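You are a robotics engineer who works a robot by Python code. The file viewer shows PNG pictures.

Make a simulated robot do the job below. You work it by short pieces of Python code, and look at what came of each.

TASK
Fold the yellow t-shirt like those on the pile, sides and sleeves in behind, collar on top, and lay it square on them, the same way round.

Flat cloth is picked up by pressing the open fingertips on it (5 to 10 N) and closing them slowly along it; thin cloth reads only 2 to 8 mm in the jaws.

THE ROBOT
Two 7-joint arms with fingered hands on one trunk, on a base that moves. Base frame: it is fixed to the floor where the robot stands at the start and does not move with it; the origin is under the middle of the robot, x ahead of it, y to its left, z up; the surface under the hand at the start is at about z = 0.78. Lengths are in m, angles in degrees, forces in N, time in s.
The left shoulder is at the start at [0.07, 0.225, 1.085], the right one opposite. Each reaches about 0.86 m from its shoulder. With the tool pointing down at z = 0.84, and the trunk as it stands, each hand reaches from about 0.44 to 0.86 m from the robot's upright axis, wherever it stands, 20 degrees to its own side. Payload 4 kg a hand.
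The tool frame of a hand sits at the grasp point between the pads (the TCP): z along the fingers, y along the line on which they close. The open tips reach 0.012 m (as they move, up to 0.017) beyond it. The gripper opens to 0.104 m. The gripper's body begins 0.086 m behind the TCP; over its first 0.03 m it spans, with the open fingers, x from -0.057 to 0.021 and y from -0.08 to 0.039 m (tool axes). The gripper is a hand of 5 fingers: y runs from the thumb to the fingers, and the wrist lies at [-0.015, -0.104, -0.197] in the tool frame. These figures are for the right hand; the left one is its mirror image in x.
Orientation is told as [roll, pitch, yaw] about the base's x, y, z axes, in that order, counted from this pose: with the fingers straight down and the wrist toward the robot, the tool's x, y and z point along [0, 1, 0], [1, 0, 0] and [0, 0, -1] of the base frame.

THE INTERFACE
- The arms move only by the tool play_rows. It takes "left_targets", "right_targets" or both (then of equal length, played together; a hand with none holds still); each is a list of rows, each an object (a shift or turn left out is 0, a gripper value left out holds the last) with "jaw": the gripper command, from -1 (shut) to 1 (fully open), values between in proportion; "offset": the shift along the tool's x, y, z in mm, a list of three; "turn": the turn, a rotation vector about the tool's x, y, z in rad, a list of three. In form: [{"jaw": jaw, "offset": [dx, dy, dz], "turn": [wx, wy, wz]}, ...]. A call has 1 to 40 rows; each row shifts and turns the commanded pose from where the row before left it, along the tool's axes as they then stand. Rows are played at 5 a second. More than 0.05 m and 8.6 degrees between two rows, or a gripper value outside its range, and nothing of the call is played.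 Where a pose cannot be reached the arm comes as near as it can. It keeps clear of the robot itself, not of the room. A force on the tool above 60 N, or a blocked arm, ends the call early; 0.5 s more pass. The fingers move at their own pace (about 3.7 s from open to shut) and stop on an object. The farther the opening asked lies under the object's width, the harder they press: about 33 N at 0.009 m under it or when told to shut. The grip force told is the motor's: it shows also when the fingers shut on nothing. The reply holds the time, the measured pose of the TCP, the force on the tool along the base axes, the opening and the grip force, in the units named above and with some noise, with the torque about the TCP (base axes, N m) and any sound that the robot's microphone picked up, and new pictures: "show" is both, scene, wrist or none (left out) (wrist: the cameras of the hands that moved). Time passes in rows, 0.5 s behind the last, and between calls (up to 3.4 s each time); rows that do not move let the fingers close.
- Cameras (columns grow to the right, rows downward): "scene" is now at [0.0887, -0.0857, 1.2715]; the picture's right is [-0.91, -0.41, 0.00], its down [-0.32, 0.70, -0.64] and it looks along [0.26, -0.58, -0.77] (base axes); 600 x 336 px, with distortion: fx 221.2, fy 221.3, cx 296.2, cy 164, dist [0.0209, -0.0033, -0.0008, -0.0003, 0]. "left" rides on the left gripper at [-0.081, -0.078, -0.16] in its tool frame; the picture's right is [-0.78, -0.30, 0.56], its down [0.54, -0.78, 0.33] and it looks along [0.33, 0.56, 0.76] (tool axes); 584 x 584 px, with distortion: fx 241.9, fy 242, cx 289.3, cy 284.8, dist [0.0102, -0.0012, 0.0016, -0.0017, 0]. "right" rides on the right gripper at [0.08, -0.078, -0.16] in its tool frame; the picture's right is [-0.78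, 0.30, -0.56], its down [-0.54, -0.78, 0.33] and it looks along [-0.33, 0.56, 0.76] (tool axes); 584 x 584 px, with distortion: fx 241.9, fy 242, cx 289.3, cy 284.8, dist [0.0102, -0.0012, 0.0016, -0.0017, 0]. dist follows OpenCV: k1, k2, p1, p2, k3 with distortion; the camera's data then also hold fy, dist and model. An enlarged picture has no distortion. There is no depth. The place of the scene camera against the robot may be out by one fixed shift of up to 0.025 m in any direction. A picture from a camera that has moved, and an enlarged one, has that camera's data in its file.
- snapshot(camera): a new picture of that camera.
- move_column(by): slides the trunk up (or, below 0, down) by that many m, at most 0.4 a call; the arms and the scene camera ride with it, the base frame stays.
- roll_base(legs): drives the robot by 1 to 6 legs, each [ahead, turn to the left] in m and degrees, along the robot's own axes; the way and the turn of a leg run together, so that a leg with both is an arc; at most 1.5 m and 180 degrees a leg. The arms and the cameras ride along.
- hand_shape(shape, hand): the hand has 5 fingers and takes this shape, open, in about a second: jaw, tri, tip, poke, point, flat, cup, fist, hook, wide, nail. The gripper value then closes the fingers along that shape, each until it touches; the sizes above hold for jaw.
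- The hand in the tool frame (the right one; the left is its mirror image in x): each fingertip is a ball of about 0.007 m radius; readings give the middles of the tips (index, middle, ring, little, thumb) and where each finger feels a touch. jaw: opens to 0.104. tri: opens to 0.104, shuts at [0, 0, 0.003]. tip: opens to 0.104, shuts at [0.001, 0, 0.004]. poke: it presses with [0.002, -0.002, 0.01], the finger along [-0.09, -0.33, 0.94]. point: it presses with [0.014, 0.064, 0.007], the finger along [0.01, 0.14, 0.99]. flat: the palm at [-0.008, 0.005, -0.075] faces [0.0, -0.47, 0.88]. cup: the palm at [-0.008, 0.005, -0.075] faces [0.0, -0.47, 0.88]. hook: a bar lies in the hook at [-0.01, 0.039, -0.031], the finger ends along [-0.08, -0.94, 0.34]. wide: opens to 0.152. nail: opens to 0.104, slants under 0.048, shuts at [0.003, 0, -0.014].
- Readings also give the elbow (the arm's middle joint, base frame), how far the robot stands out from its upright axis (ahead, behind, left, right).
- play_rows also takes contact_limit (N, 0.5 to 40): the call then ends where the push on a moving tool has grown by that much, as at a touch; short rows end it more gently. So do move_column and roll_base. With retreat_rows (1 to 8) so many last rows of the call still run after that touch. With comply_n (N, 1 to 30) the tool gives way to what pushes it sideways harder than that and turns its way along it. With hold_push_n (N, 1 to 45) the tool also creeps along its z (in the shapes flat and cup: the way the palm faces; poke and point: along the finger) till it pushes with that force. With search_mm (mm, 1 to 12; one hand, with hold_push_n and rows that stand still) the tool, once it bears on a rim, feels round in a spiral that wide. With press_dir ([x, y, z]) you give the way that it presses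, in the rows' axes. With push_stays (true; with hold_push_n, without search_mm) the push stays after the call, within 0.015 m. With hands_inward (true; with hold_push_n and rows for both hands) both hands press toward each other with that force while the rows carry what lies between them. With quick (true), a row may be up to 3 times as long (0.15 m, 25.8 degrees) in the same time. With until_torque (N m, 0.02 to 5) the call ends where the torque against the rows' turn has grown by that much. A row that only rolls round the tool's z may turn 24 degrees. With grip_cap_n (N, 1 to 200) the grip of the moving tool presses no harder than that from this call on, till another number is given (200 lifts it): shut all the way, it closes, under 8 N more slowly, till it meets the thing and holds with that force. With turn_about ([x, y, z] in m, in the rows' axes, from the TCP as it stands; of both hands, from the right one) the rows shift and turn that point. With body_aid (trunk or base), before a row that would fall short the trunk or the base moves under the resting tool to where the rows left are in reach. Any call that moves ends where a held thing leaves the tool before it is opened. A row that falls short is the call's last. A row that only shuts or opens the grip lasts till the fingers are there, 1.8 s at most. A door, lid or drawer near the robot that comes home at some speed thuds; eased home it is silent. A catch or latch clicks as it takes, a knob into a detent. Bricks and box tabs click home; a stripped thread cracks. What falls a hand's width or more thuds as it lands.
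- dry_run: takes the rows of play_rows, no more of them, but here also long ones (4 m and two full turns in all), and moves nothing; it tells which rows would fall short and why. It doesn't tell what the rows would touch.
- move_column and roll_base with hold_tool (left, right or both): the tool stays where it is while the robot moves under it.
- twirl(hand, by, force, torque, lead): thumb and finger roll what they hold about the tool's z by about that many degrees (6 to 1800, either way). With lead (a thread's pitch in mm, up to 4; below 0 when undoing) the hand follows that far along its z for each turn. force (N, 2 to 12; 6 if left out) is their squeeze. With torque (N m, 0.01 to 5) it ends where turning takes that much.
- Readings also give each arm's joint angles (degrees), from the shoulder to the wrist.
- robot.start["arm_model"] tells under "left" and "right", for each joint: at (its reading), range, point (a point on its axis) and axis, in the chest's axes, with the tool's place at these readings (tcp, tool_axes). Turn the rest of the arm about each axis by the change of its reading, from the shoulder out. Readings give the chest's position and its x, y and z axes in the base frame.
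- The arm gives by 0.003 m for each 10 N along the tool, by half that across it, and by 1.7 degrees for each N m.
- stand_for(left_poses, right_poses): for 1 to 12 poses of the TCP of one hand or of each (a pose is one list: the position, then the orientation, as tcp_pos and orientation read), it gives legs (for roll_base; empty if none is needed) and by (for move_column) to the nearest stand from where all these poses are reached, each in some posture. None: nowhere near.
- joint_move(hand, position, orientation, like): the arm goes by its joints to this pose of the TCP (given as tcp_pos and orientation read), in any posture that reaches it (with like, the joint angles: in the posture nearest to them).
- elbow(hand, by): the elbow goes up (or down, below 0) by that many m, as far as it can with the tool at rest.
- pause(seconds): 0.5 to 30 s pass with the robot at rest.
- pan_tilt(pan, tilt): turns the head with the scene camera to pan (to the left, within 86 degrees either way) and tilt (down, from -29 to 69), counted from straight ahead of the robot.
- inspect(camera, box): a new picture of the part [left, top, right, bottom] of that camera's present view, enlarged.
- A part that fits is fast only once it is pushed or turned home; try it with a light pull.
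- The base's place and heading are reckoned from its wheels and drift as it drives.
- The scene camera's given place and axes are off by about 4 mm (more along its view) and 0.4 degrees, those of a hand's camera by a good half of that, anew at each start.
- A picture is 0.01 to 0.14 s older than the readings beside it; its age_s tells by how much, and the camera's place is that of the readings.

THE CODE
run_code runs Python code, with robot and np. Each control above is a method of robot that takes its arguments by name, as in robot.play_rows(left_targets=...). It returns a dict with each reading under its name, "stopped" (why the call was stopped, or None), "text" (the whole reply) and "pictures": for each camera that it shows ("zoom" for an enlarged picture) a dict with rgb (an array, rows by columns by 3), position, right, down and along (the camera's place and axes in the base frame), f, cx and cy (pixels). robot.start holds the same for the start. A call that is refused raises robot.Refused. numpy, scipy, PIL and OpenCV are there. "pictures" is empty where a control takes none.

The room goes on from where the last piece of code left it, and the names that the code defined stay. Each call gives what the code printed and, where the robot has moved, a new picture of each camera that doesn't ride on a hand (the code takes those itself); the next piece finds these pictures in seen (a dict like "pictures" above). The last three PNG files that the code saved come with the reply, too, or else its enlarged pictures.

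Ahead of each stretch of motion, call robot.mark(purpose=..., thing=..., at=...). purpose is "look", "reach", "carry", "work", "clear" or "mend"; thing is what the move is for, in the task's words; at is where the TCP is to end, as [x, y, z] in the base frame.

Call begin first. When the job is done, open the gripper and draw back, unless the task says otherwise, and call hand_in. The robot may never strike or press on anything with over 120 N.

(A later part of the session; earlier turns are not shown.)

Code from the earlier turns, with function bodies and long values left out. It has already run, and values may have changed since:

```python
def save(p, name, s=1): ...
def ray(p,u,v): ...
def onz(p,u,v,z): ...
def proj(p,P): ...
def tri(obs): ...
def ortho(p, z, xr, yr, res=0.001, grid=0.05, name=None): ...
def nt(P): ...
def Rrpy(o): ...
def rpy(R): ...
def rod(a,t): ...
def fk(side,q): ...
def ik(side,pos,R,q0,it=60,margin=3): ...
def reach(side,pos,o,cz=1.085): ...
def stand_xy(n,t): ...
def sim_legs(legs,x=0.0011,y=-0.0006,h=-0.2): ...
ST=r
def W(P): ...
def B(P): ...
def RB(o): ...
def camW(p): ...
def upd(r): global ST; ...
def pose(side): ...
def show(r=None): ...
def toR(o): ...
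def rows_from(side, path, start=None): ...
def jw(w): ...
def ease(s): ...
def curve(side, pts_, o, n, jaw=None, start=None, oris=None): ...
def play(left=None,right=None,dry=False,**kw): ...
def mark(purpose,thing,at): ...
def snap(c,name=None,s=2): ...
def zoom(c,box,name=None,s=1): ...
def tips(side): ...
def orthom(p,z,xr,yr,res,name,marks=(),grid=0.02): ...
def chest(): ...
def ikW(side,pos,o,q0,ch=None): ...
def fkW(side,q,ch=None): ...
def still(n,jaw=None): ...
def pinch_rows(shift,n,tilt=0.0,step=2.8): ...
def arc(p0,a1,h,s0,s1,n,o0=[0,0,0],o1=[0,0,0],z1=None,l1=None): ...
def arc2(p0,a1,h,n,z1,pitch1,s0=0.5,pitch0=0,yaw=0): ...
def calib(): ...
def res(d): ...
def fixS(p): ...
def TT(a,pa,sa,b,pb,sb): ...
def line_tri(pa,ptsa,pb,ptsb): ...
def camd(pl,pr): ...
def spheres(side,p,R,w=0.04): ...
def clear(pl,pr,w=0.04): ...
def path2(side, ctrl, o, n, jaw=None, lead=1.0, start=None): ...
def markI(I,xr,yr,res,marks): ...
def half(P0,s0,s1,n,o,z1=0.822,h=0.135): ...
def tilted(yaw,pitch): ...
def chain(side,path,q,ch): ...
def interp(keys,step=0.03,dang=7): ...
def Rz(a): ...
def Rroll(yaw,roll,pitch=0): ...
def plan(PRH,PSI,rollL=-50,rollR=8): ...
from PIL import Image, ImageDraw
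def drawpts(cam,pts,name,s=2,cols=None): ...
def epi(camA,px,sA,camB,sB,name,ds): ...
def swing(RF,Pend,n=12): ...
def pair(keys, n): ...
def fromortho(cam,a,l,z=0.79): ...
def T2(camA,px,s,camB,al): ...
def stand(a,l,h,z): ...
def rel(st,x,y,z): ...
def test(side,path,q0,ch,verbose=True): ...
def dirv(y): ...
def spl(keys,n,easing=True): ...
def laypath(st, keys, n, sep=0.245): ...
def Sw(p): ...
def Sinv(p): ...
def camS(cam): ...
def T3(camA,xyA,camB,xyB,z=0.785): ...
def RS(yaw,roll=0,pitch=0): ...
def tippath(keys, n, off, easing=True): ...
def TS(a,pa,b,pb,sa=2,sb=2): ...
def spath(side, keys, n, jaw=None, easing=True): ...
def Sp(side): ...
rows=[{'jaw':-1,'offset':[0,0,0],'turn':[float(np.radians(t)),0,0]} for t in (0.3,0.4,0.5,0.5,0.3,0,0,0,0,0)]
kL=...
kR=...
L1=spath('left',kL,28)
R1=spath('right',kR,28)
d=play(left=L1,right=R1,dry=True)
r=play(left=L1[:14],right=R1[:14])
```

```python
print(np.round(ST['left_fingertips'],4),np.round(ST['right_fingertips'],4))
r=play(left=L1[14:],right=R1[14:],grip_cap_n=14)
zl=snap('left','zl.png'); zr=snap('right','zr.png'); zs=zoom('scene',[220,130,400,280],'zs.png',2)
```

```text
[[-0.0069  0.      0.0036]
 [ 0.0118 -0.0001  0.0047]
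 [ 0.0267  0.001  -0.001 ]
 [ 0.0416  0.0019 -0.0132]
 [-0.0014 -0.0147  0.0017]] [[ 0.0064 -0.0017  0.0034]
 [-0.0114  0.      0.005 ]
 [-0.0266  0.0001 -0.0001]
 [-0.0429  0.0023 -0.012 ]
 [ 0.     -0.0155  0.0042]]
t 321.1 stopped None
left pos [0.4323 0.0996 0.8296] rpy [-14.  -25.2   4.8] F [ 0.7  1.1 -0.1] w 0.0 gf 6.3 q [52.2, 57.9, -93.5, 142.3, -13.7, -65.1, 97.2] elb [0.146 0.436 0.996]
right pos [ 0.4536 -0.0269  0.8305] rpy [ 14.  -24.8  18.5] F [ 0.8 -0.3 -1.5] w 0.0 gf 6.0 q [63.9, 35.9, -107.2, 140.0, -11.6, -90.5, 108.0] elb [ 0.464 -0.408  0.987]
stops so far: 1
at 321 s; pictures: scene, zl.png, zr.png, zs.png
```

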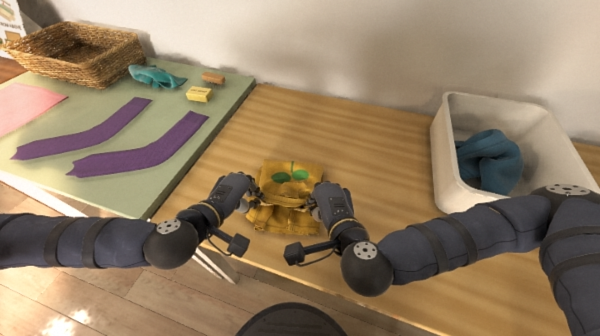

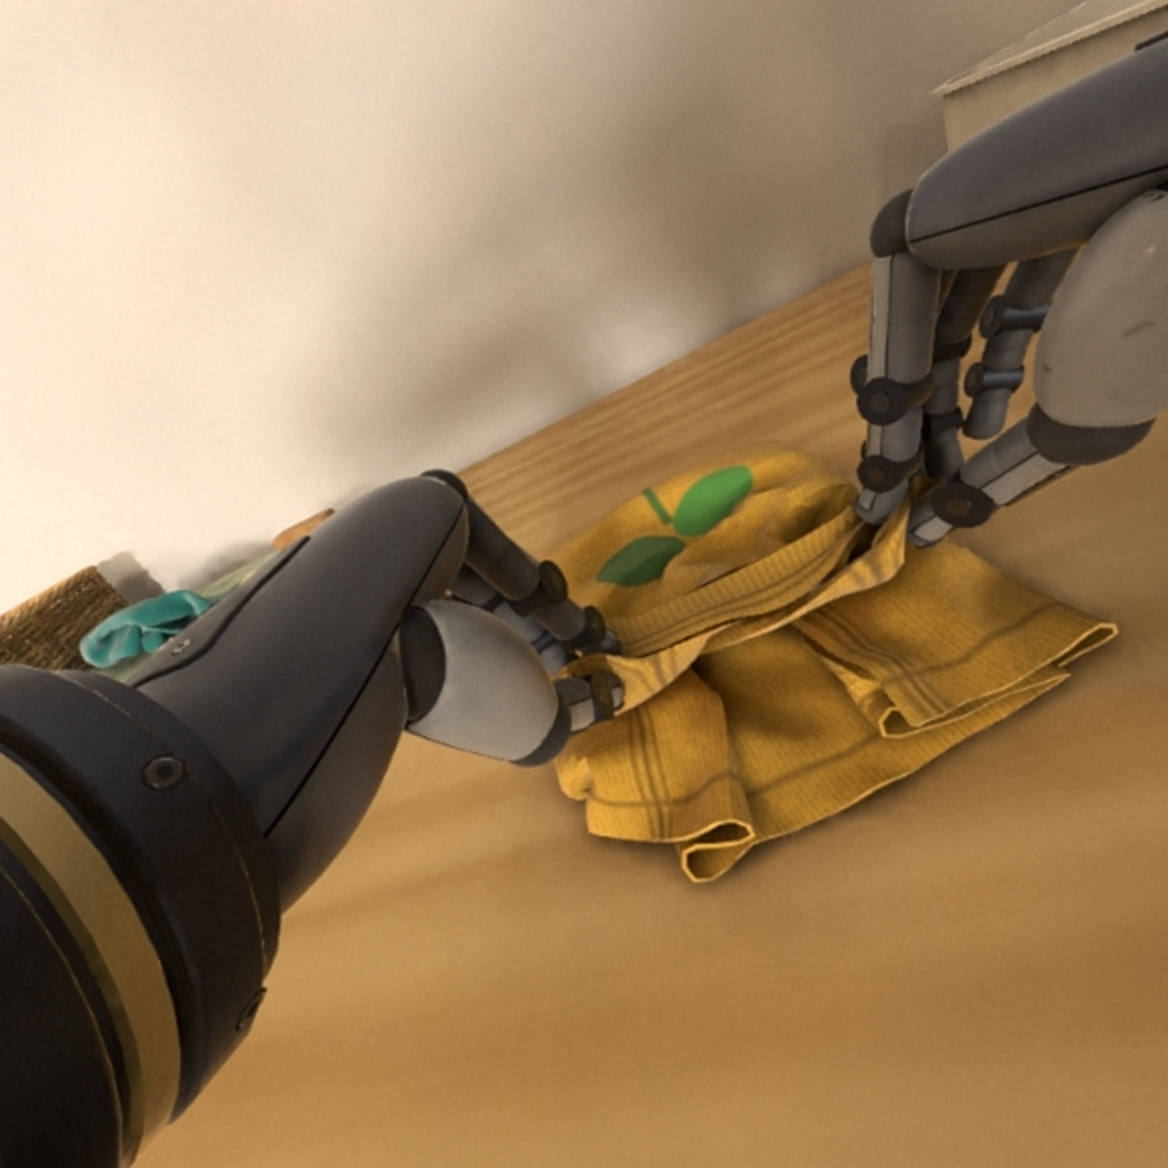

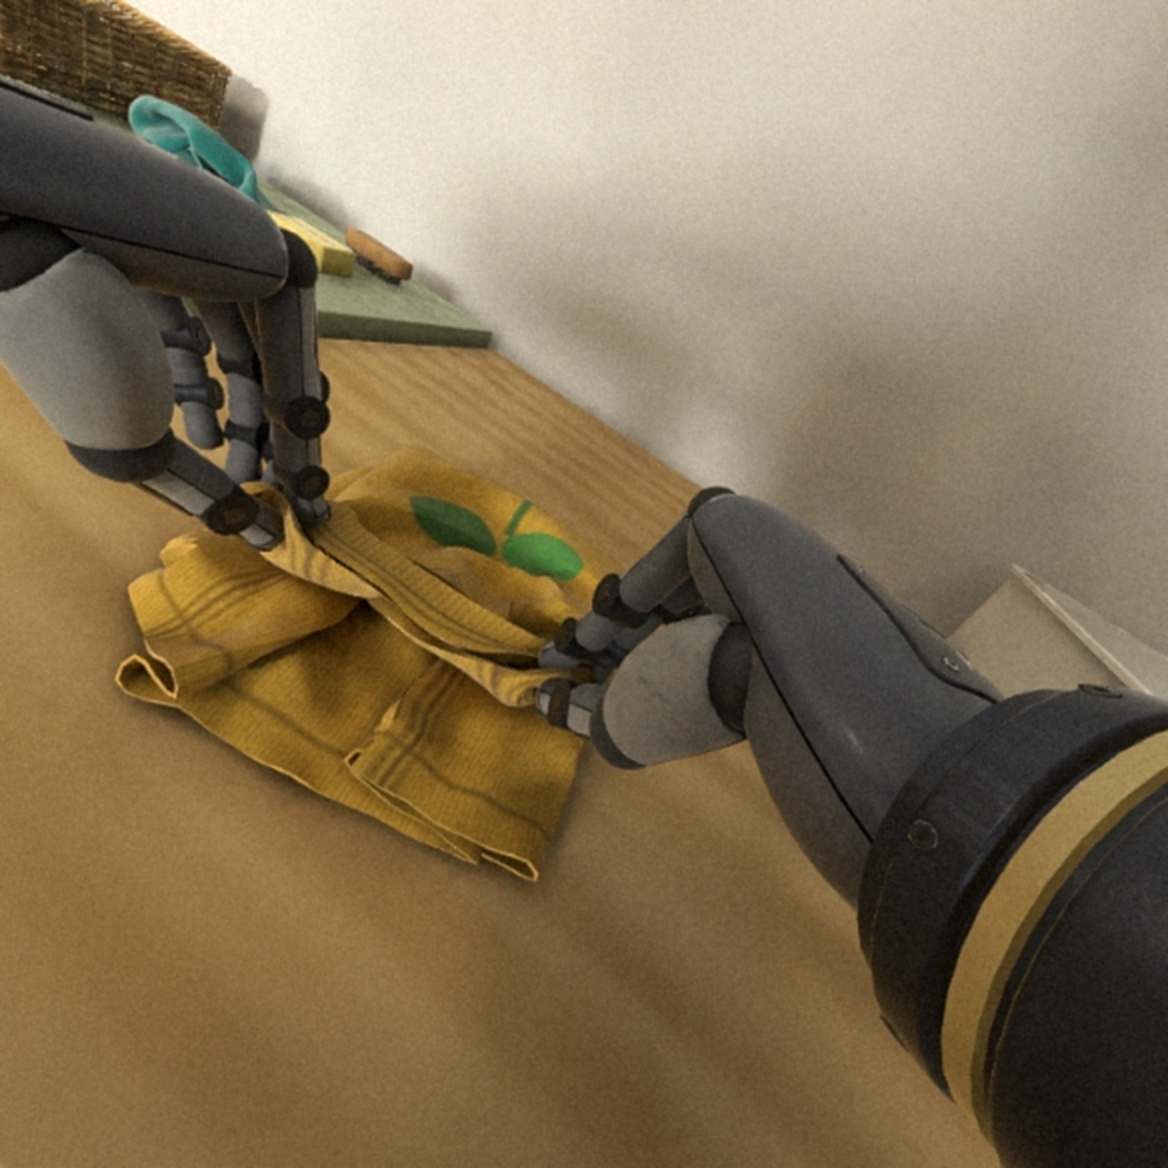

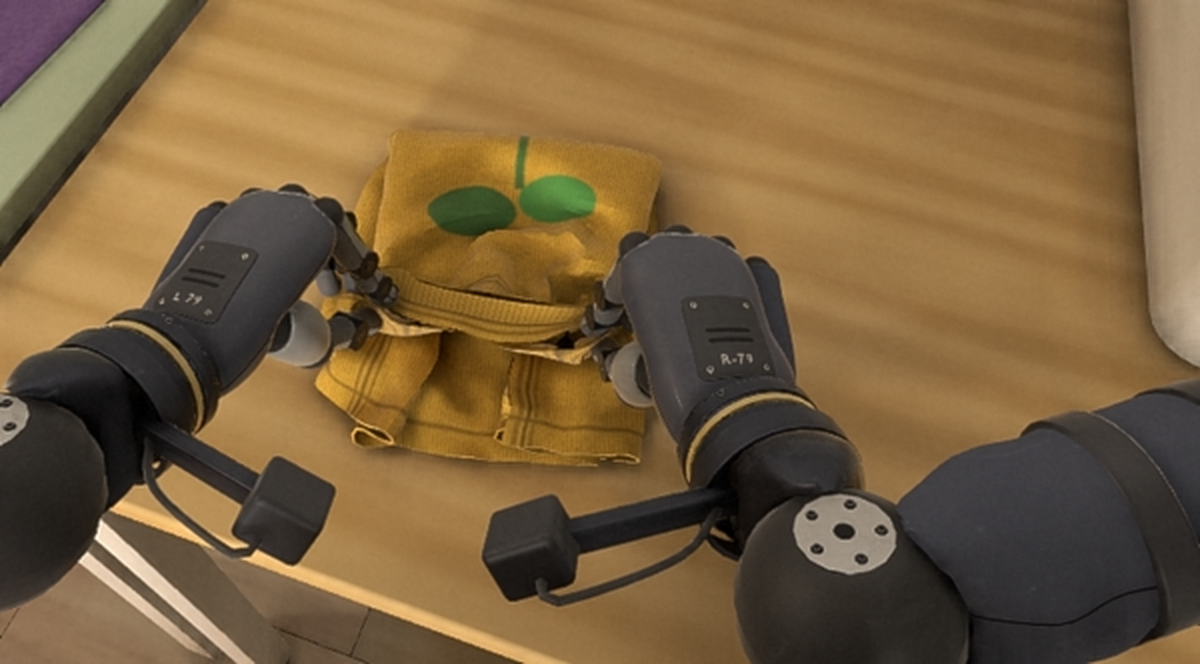

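```python
zs=zoom('scene',[235,145,340,245],'zs.png',2); zsf=fixS(zs)
ortho(camS(zsf),0.787,(0.40,0.72),(-0.12,0.18),res=0.0003,grid=0.02,name='os.png')
zl=zoom('left',[270,200,570,500],'zl.png',2); zr=zoom('right',[40,200,340,500],None)
print(Sp('left'),Sp('right'))
```

```text
[0.5044 0.0969 0.8296] [ 0.4933 -0.0309  0.8305]
at 321 s; pictures: zs.png, os.png, zl.png
```

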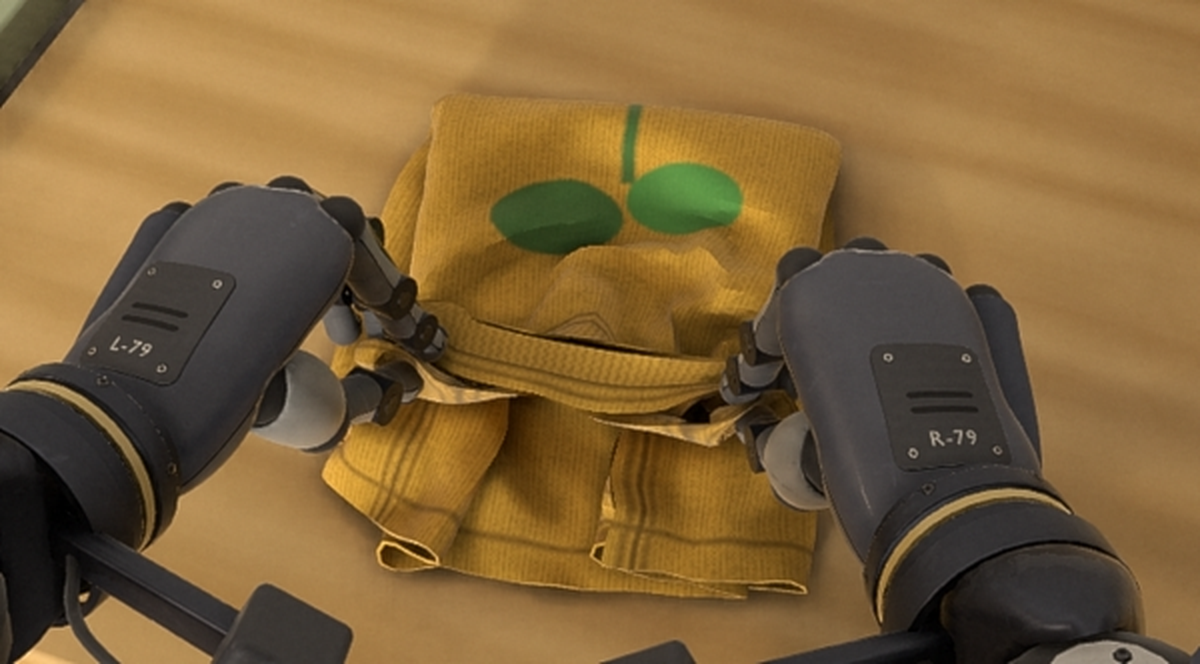

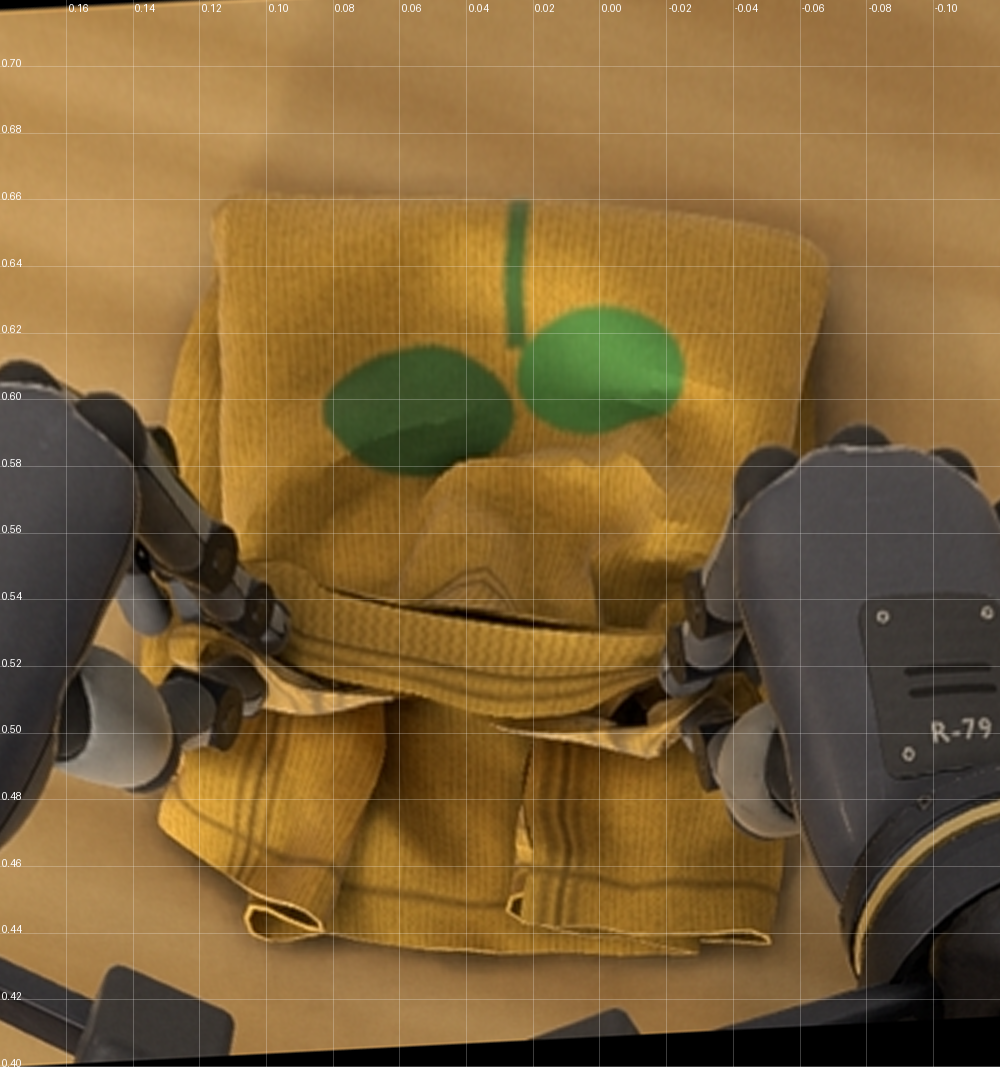

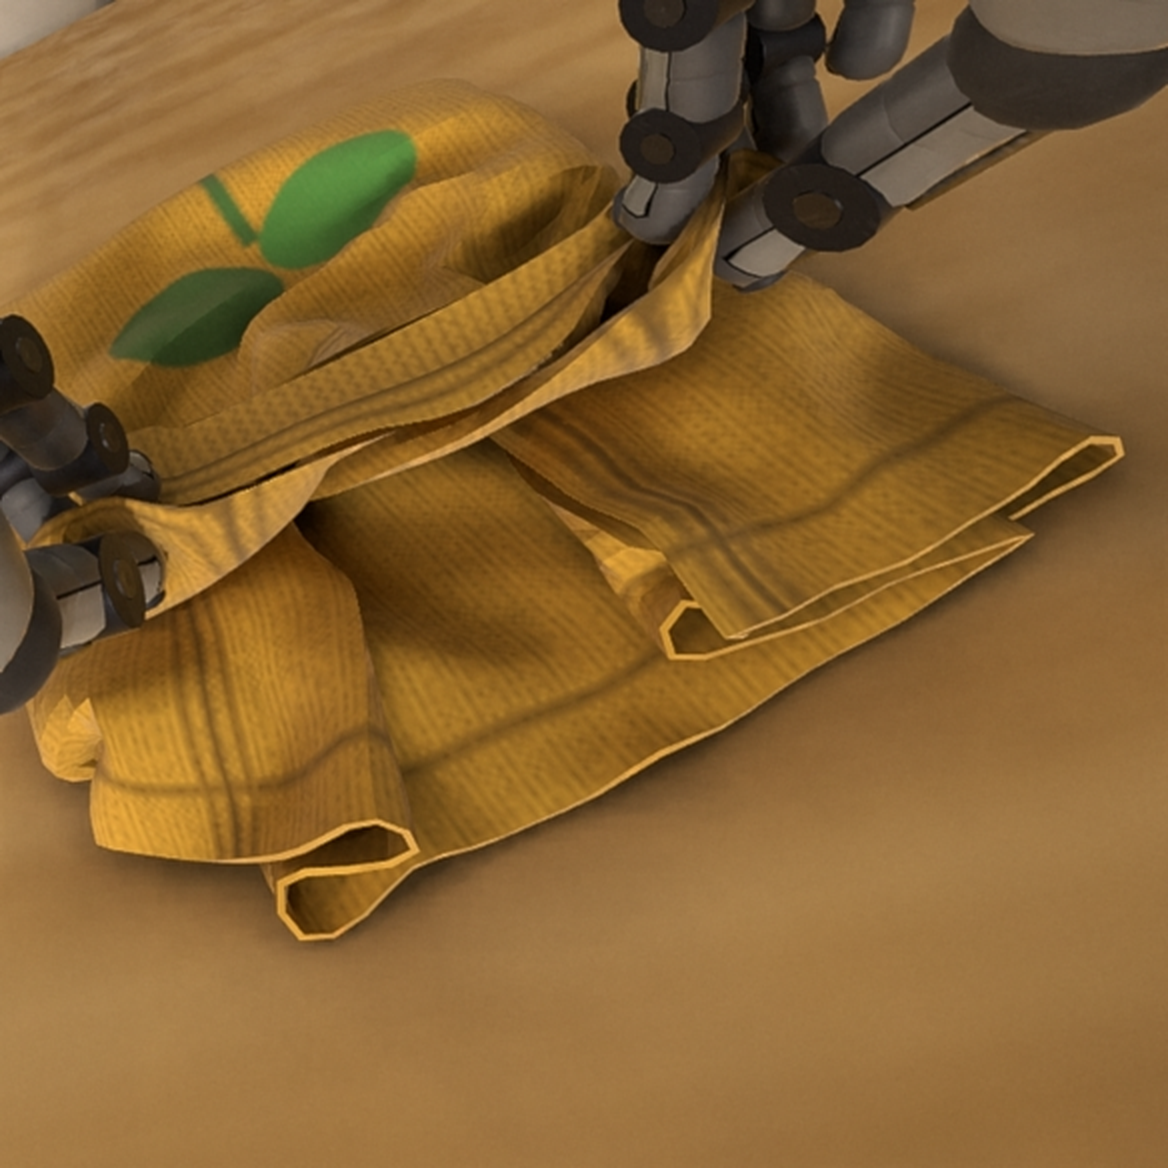

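```python
La=spath('left',[(0.494,0.099,0.821,-10,-13,-14)],5); Ra=spath('right',[(0.483,-0.029,0.816,4,13,-14)],5)
d=play(left=La,right=Ra,dry=True); assert 'every row' in d['text'] and clear(La,Ra,w=0).min()>0.005
r=play(left=La,right=Ra)
mark('work','smooth the collar of the yellow t-shirt',Sw((0.44,0.035,0.82)))
kL=[(0.490,0.099,0.820,-10,-13,-7),(0.478,0.099,0.819,-10,-12,0),(0.455,0.099,0.817,-10,-12,5),(0.432,0.099,0.815,-10,-12,7),(0.418,0.101,0.819,-10,-12,7),(0.425,0.108,0.85,-10,-11,4),(0.46,0.112,0.875,-12,-10,0)]
kR=[(0.479,-0.029,0.815,4,13,-7),(0.467,-0.029,0.814,4,12,0),(0.444,-0.029,0.812,4,12,5),(0.421,-0.029,0.810,4,12,7),(0.408,-0.031,0.815,4,12,7),(0.417,-0.038,0.85,6,11,4),(0.455,-0.045,0.875,10,10,0)]
pL,RL=pose('left'); pR,RR=pose('right')
Lb=[(pL,RL,jw(0.022))]*3+spath('left',kL,20,jw(0.022)); Rb=[(pR,RR,jw(0.022))]*3+spath('right',kR,20,jw(0.022))
print(clear(Lb,Rb,w=0.03)); d=play(left=Lb,right=Rb,dry=True); assert 'every row' in d['text'] and clear(Lb,Rb,w=0.03).min()>0.005
r=play(left=Lb,right=Rb)
zl=snap('left','zl.png'); zr=snap('right','zr.png'); zs=zoom('scene',[235,145,340,245],'zs.png',2)
```

```text
every row is in reach
left fingertips at the last pose, as now bent (base frame): [[0.291, -0.419, 0.82], [0.299, -0.402, 0.814], [0.303, -0.387, 0.815], [0.309, -0.371, 0.825], [0.28, -0.408, 0.815]]
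right fingertips at the last pose, as now bent (base frame): [[0.263, -0.529, 0.814], [0.263, -0.546, 0.81], [0.262, -0.562, 0.81], [0.26, -0.58, 0.819], [0.25, -0.534, 0.809]]
t 322.6 stopped None
left pos [0.4217 0.0984 0.821 ] rpy [-12.8 -13.7   4.3] F [0.6 0.8 0. ] w 0.0 gf 5.7 q [57.7, 56.5, -91.8, 142.4, 6.2, -67.7, 91.7] elb [0.162 0.435 1.008]
right pos [ 0.4439 -0.0267  0.8163] rpy [ 13.1 -14.3  18.4] F [-0.6 -1.   0.3] w 0.0 gf 6.0 q [64.5, 35.2, -102.1, 139.1, 3.3, -89.1, 106.5] elb [ 0.468 -0.404  0.99 ]
stops so far: 1
[0.025 0.025 0.025 0.022 0.017 0.011 0.009 0.008 0.007 0.006 0.006 0.006
 0.009 0.013 0.017 0.02  0.023 0.026 0.03  0.032 0.035 0.037 0.039]
left hand would fall short: row 12, 13, 14, 15, 16 (row 12: joint 4 at its end (1 is at the shoulder); short by 0.012 m and 0.0 degrees; the last pose is in reach with the trunk moved by 0.1 m; with body_aid the robot looks for a place from which the rows are in reach)
right hand would fall short: row 14, 15, 16 (row 14: joint 4 at its end (1 is at the shoulder); short by 0.009 m and 1.0 degrees; the last pose is in reach with the trunk moved by 0.05 m; with body_aid the robot looks for a place from which the rows are in reach)
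left fingertips at the last pose, as now bent (base frame): [[0.259, -0.399, 0.873], [0.267, -0.383, 0.868], [0.271, -0.368, 0.87], [0.279, -0.353, 0.88], [0.247, -0.389, 0.872]]
right fingertips at the last pose, as now bent (base frame): [[0.231, -0.541, 0.873], [0.232, -0.558, 0.869], [0.232, -0.574, 0.87], [0.234, -0.592, 0.879], [0.218, -0.547, 0.871]]
Traceback (most recent call last):
  File "code134", line 9, in <module>
    print(clear(Lb,Rb,w=0.03)); d=play(left=Lb,right=Rb,dry=True); assert 'every row' in d['text'] and clear(Lb,Rb,w=0.03).min()>0.005
                                                                          ^^^^^^^^^^^^^^^^^^^^^^^^^^^^^^^^^^^^^^^^^^^^^^^^^^^^^^^^^^^^
AssertionError
at 323 s; pictures: scene
```

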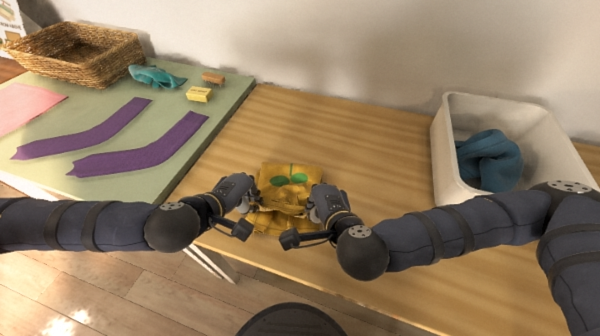

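```python
r=upd(robot.move_column(by=0.09,hold_tool='both')); show(r)
kL=[(0.490,0.099,0.820,-10,-13,-7),(0.478,0.099,0.819,-10,-13,0),(0.455,0.099,0.817,-10,-13,5),(0.432,0.099,0.815,-10,-13,7),(0.418,0.101,0.819,-10,-13,7),(0.425,0.108,0.85,-10,-12,4),(0.46,0.112,0.875,-12,-10,0)]
kR=[(0.479,-0.029,0.815,4,13,-7),(0.467,-0.029,0.814,5,13,0),(0.444,-0.029,0.812,6,13,5),(0.421,-0.029,0.810,6,13,7),(0.408,-0.031,0.815,6,13,7),(0.417,-0.038,0.85,7,12,4),(0.455,-0.045,0.875,10,10,0)]
pL,RL=pose('left'); pR,RR=pose('right')
Lb=[(pL,RL,jw(0.022))]*3+spath('left',kL,20,jw(0.022)); Rb=[(pR,RR,jw(0.022))]*3+spath('right',kR,20,jw(0.022))
print(clear(Lb,Rb,w=0.03)); d=play(left=Lb,right=Rb,dry=True); assert 'every row' in d['text'] and clear(Lb,Rb,w=0.03).min()>0.005
r=play(left=Lb,right=Rb)
zl=snap('left','zl.png'); zr=snap('right','zr.png'); zs=zoom('scene',[235,165,340,265],'zs.png',2)
```

```text
t 324.6 stopped None
left pos [0.4219 0.0983 0.8205] rpy [-12.8 -13.7   4.4] F [ 0.1  0.  -1.3] w 0.0 gf 6.7 q [47.9, 53.6, -96.7, 131.0, -9.4, -59.9, 97.4] elb [0.154 0.422 1.058]
right pos [ 0.4436 -0.0267  0.8152] rpy [ 13.1 -14.4  18.4] F [-0.7 -0.5  0.3] w 0.0 gf 6.1 q [57.0, 34.3, -110.1, 127.8, -9.7, -80.7, 111.9] elb [ 0.449 -0.404  1.042]
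stops so far: 1
[0.025 0.025 0.025 0.022 0.02  0.018 0.017 0.016 0.015 0.014 0.014 0.015
 0.017 0.021 0.025 0.028 0.03  0.032 0.034 0.036 0.037 0.038 0.039]
every row is in reach
left fingertips at the last pose, as now bent (base frame): [[0.259, -0.399, 0.874], [0.267, -0.383, 0.868], [0.271, -0.368, 0.871], [0.279, -0.353, 0.881], [0.247, -0.389, 0.873]]
right fingertips at the last pose, as now bent (base frame): [[0.231, -0.541, 0.875], [0.232, -0.558, 0.871], [0.232, -0.574, 0.872], [0.235, -0.592, 0.881], [0.218, -0.547, 0.873]]
t 330.3 stopped None
left pos [0.3858 0.104  0.8757] rpy [-10.3   0.    2.4] F [ 0.7 -0.3 -0.4] w 0.0214 gf 0.0 q [61.6, 56.5, -95.2, 140.9, 21.8, -68.2, 86.8] elb [0.169 0.437 1.108]
right pos [ 0.4204 -0.0504  0.8759] rpy [ 9.8  0.2 24.8] F [-0.4 -0.5 -0.6] w 0.0225 gf 0.1 q [69.4, 38.7, -103.4, 137.9, 21.7, -79.7, 100.7] elb [ 0.471 -0.421  1.105]
stops so far: 1
at 330 s; pictures: scene, zl.png, zr.png, zs.png
```

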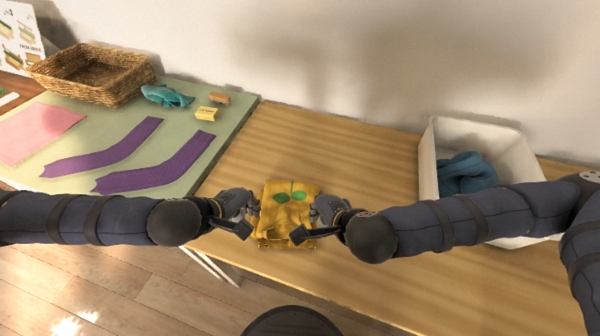

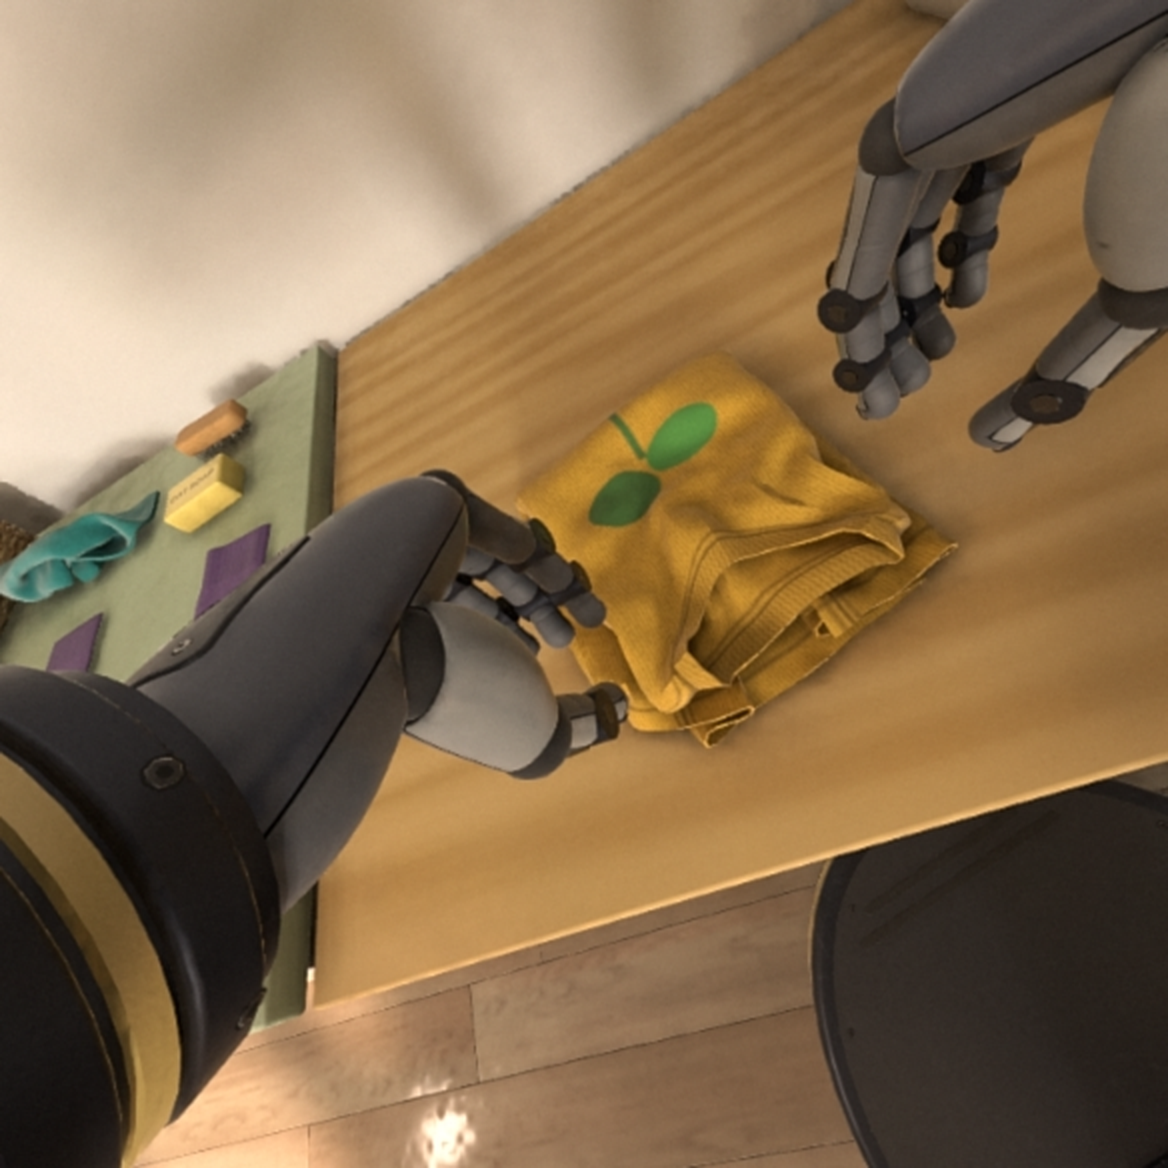

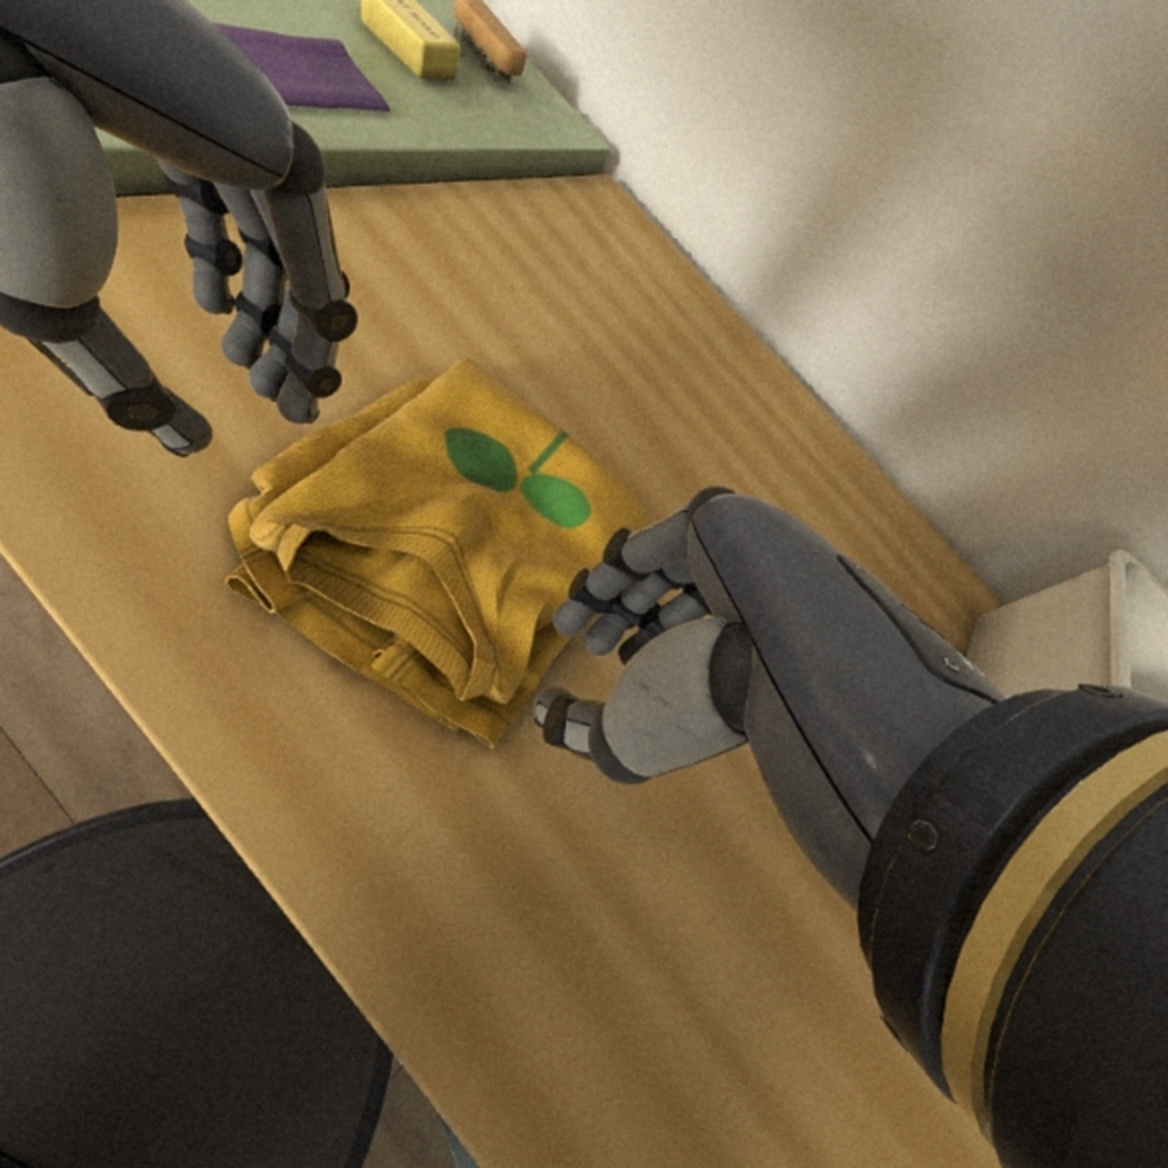

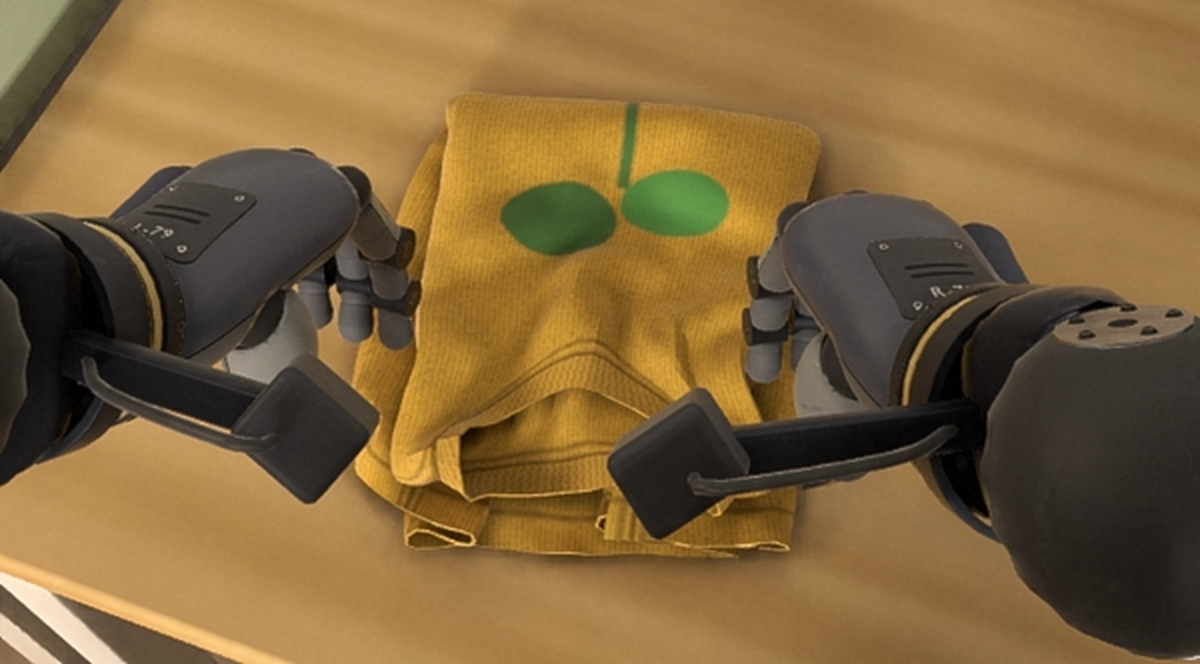

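```python
zl=zoom('left',[245,155,495,405],'zl.png',2); zr=zoom('right',[100,160,330,390],'zr.png',2); zsf=fixS(zs)
A=ortho(camS(zl),0.795,(0.41,0.67),(-0.09,0.16),res=0.0004,grid=0.02); Bq=ortho(camS(zr),0.795,(0.41,0.67),(-0.09,0.16),res=0.0004,grid=0.02)
C=ortho(camS(zsf),0.795,(0.41,0.67),(-0.09,0.16),res=0.0004,grid=0.02)
M=Image.new('RGB',(A.width*2,A.height*2)); M.paste(A,(0,0)); M.paste(Bq,(A.width,0)); M.paste(C,(0,A.height)); M.save('m.png')
```

```text
at 330 s; pictures: zl.png, zr.png, m.png
```

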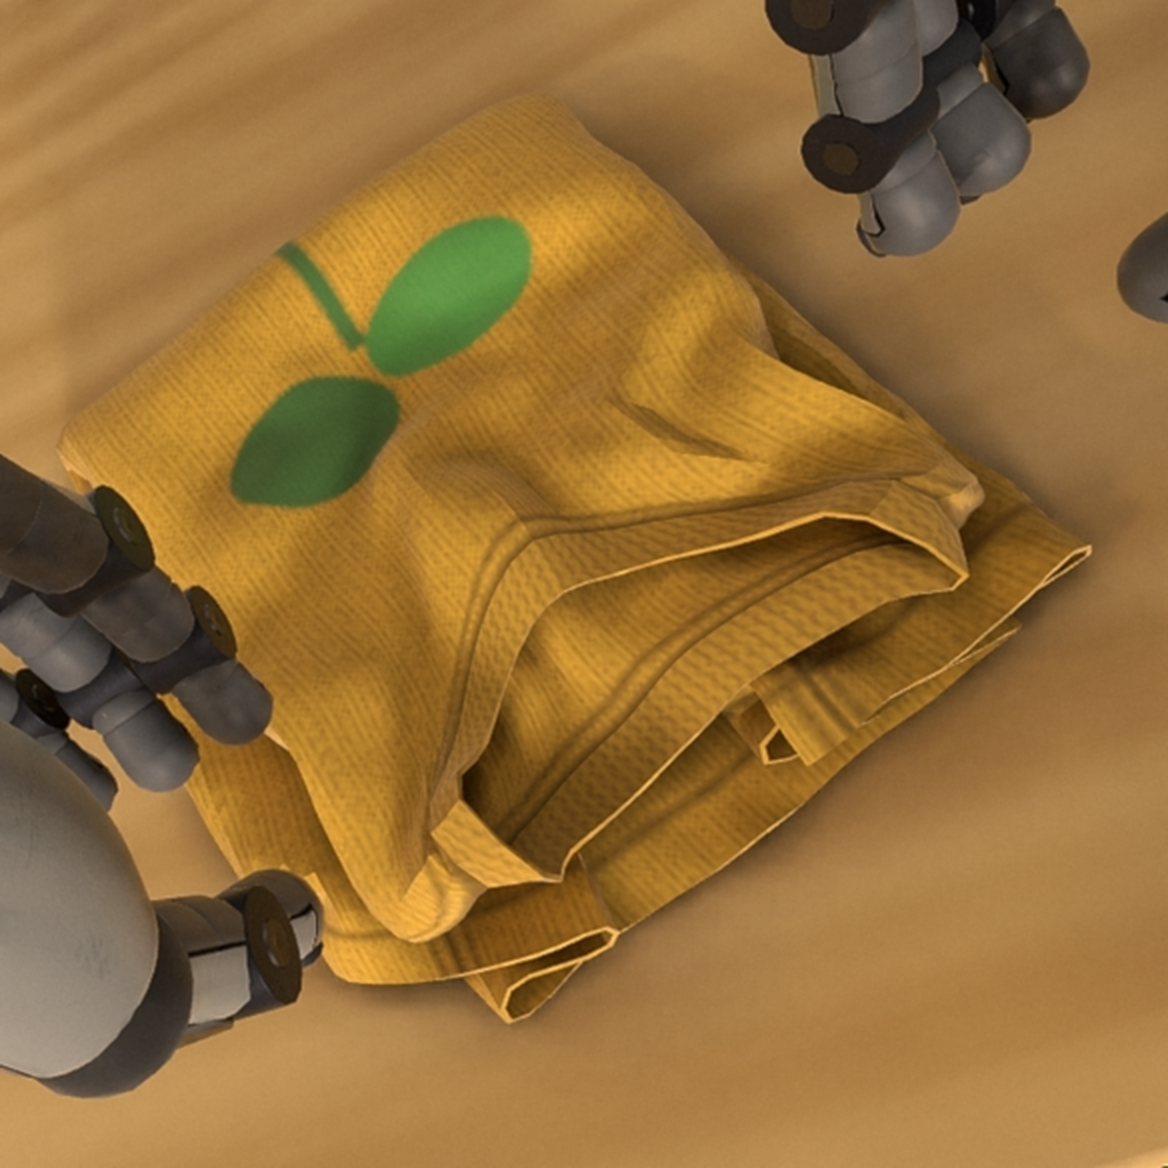

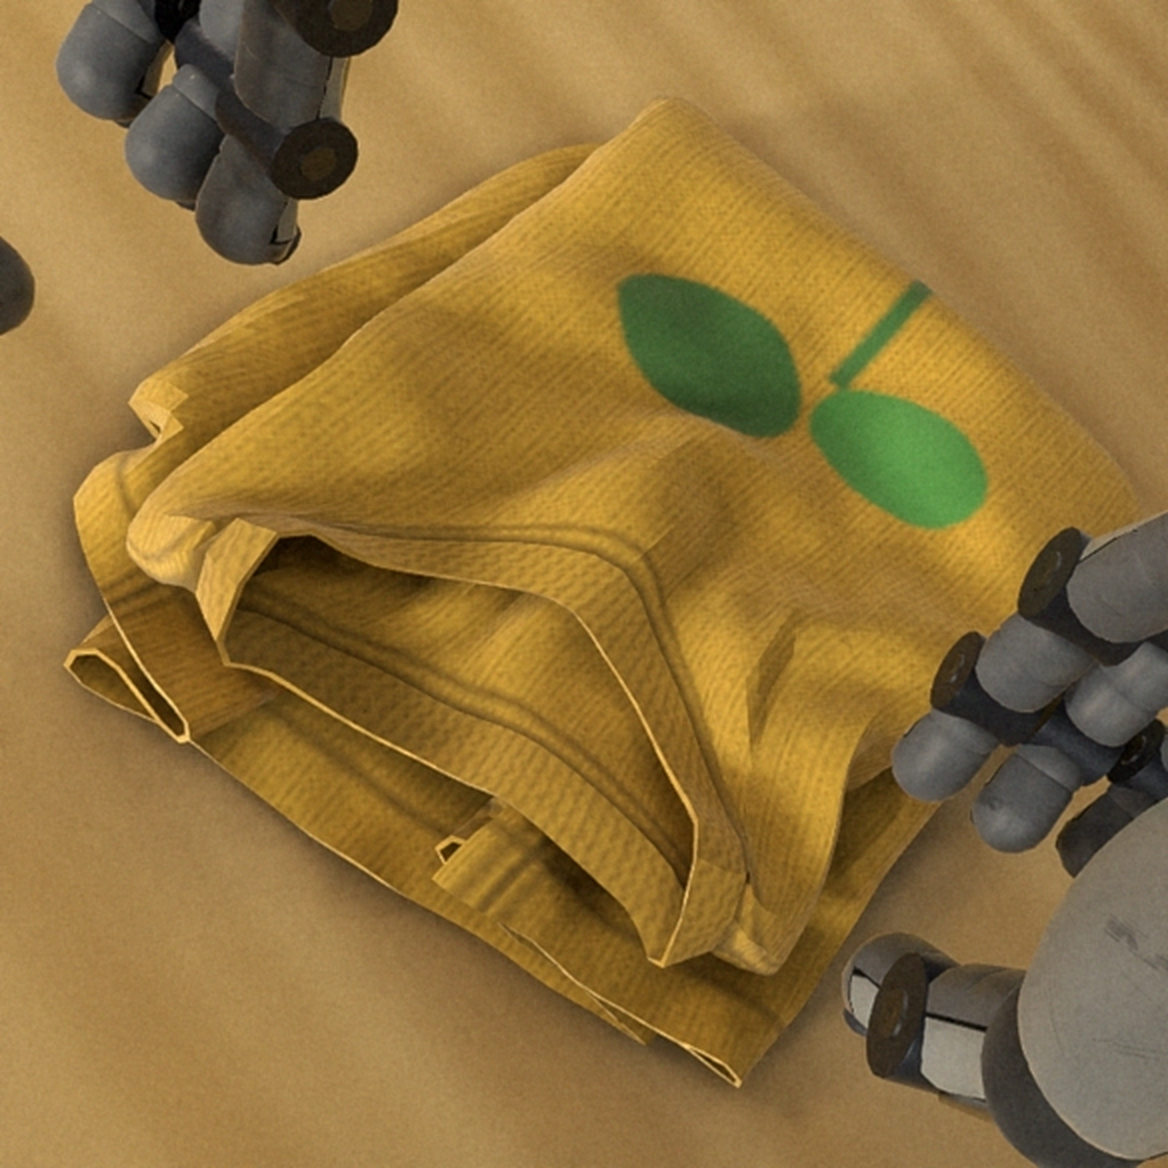

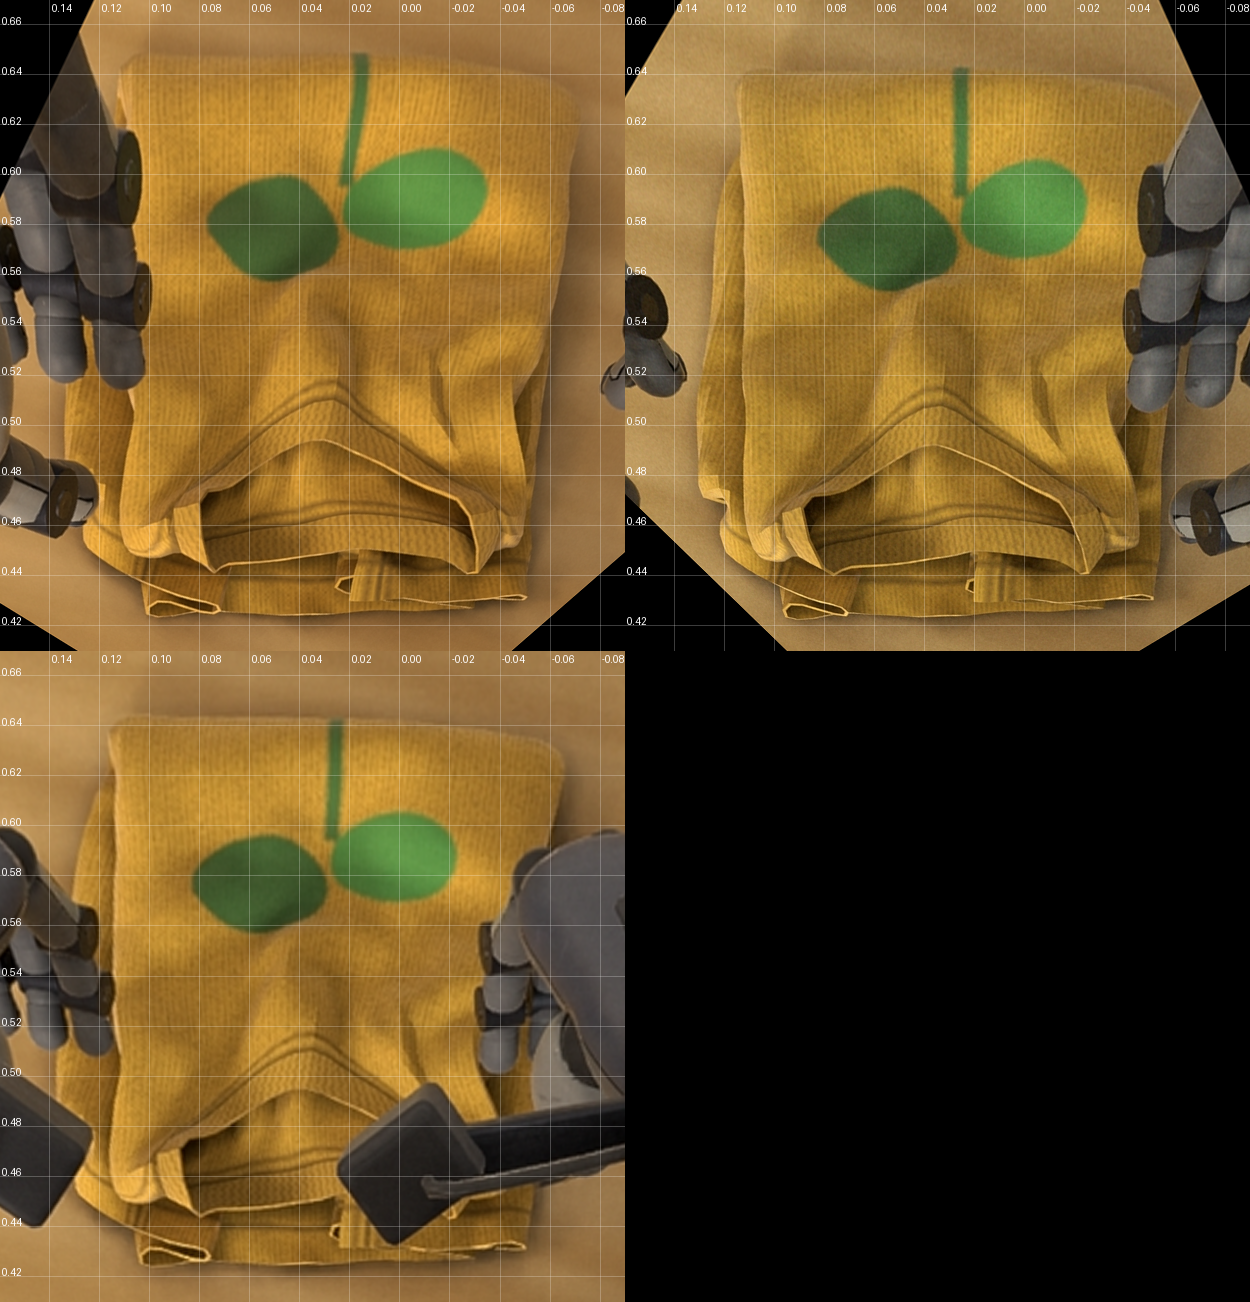

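```python
import inspect as _i
show()
```

```text
t 330.3 stopped None
left pos [0.3858 0.104  0.8757] rpy [-10.3   0.    2.4] F [ 0.7 -0.3 -0.4] w 0.0214 gf 0.0 q [61.6, 56.5, -95.2, 140.9, 21.8, -68.2, 86.8] elb [0.169 0.437 1.108]
right pos [ 0.4204 -0.0504  0.8759] rpy [ 9.8  0.2 24.8] F [-0.4 -0.5 -0.6] w 0.0225 gf 0.1 q [69.4, 38.7, -103.4, 137.9, 21.7, -79.7, 100.7] elb [ 0.471 -0.421  1.105]
stops so far: 1
at 330 s; pictures: none, as the robot has not moved
```

```python
cl=snap('left','l.png',2); cr=snap('right','r.png',2); cs=fixS(snap('scene'))
print(cs['rgb'].shape, chest(), Sp('left'),Sp('right'))
uv=proj(cs,np.array([Sw((0.40,0.16,0.79)),Sw((0.40,-0.1,0.79)),Sw((0.66,0.16,0.79)),Sw((0.66,-0.1,0.79))])); print(uv)
z=fixS(zoom('scene',[uv[:,0].min()-15,uv[:,1].min()-15,uv[:,0].max()+15,uv[:,1].max()+15],'z.png',2))
```

```text
(336, 600, 3) (array([ 0.056 , -0.0977,  1.2039]), array([[ 0.968 , -0.2512,  0.0002],
       [ 0.2512,  0.968 ,  0.0003],
       [-0.0003, -0.0002,  1.    ]])) [0.4606 0.1128 0.8757] [ 0.4553 -0.0453  0.8759]
[[235.6045 256.275 ]
 [335.1091 261.5684]
 [252.7752 175.1316]
 [330.5525 178.4138]]
at 330 s; pictures: l.png, r.png, z.png
```

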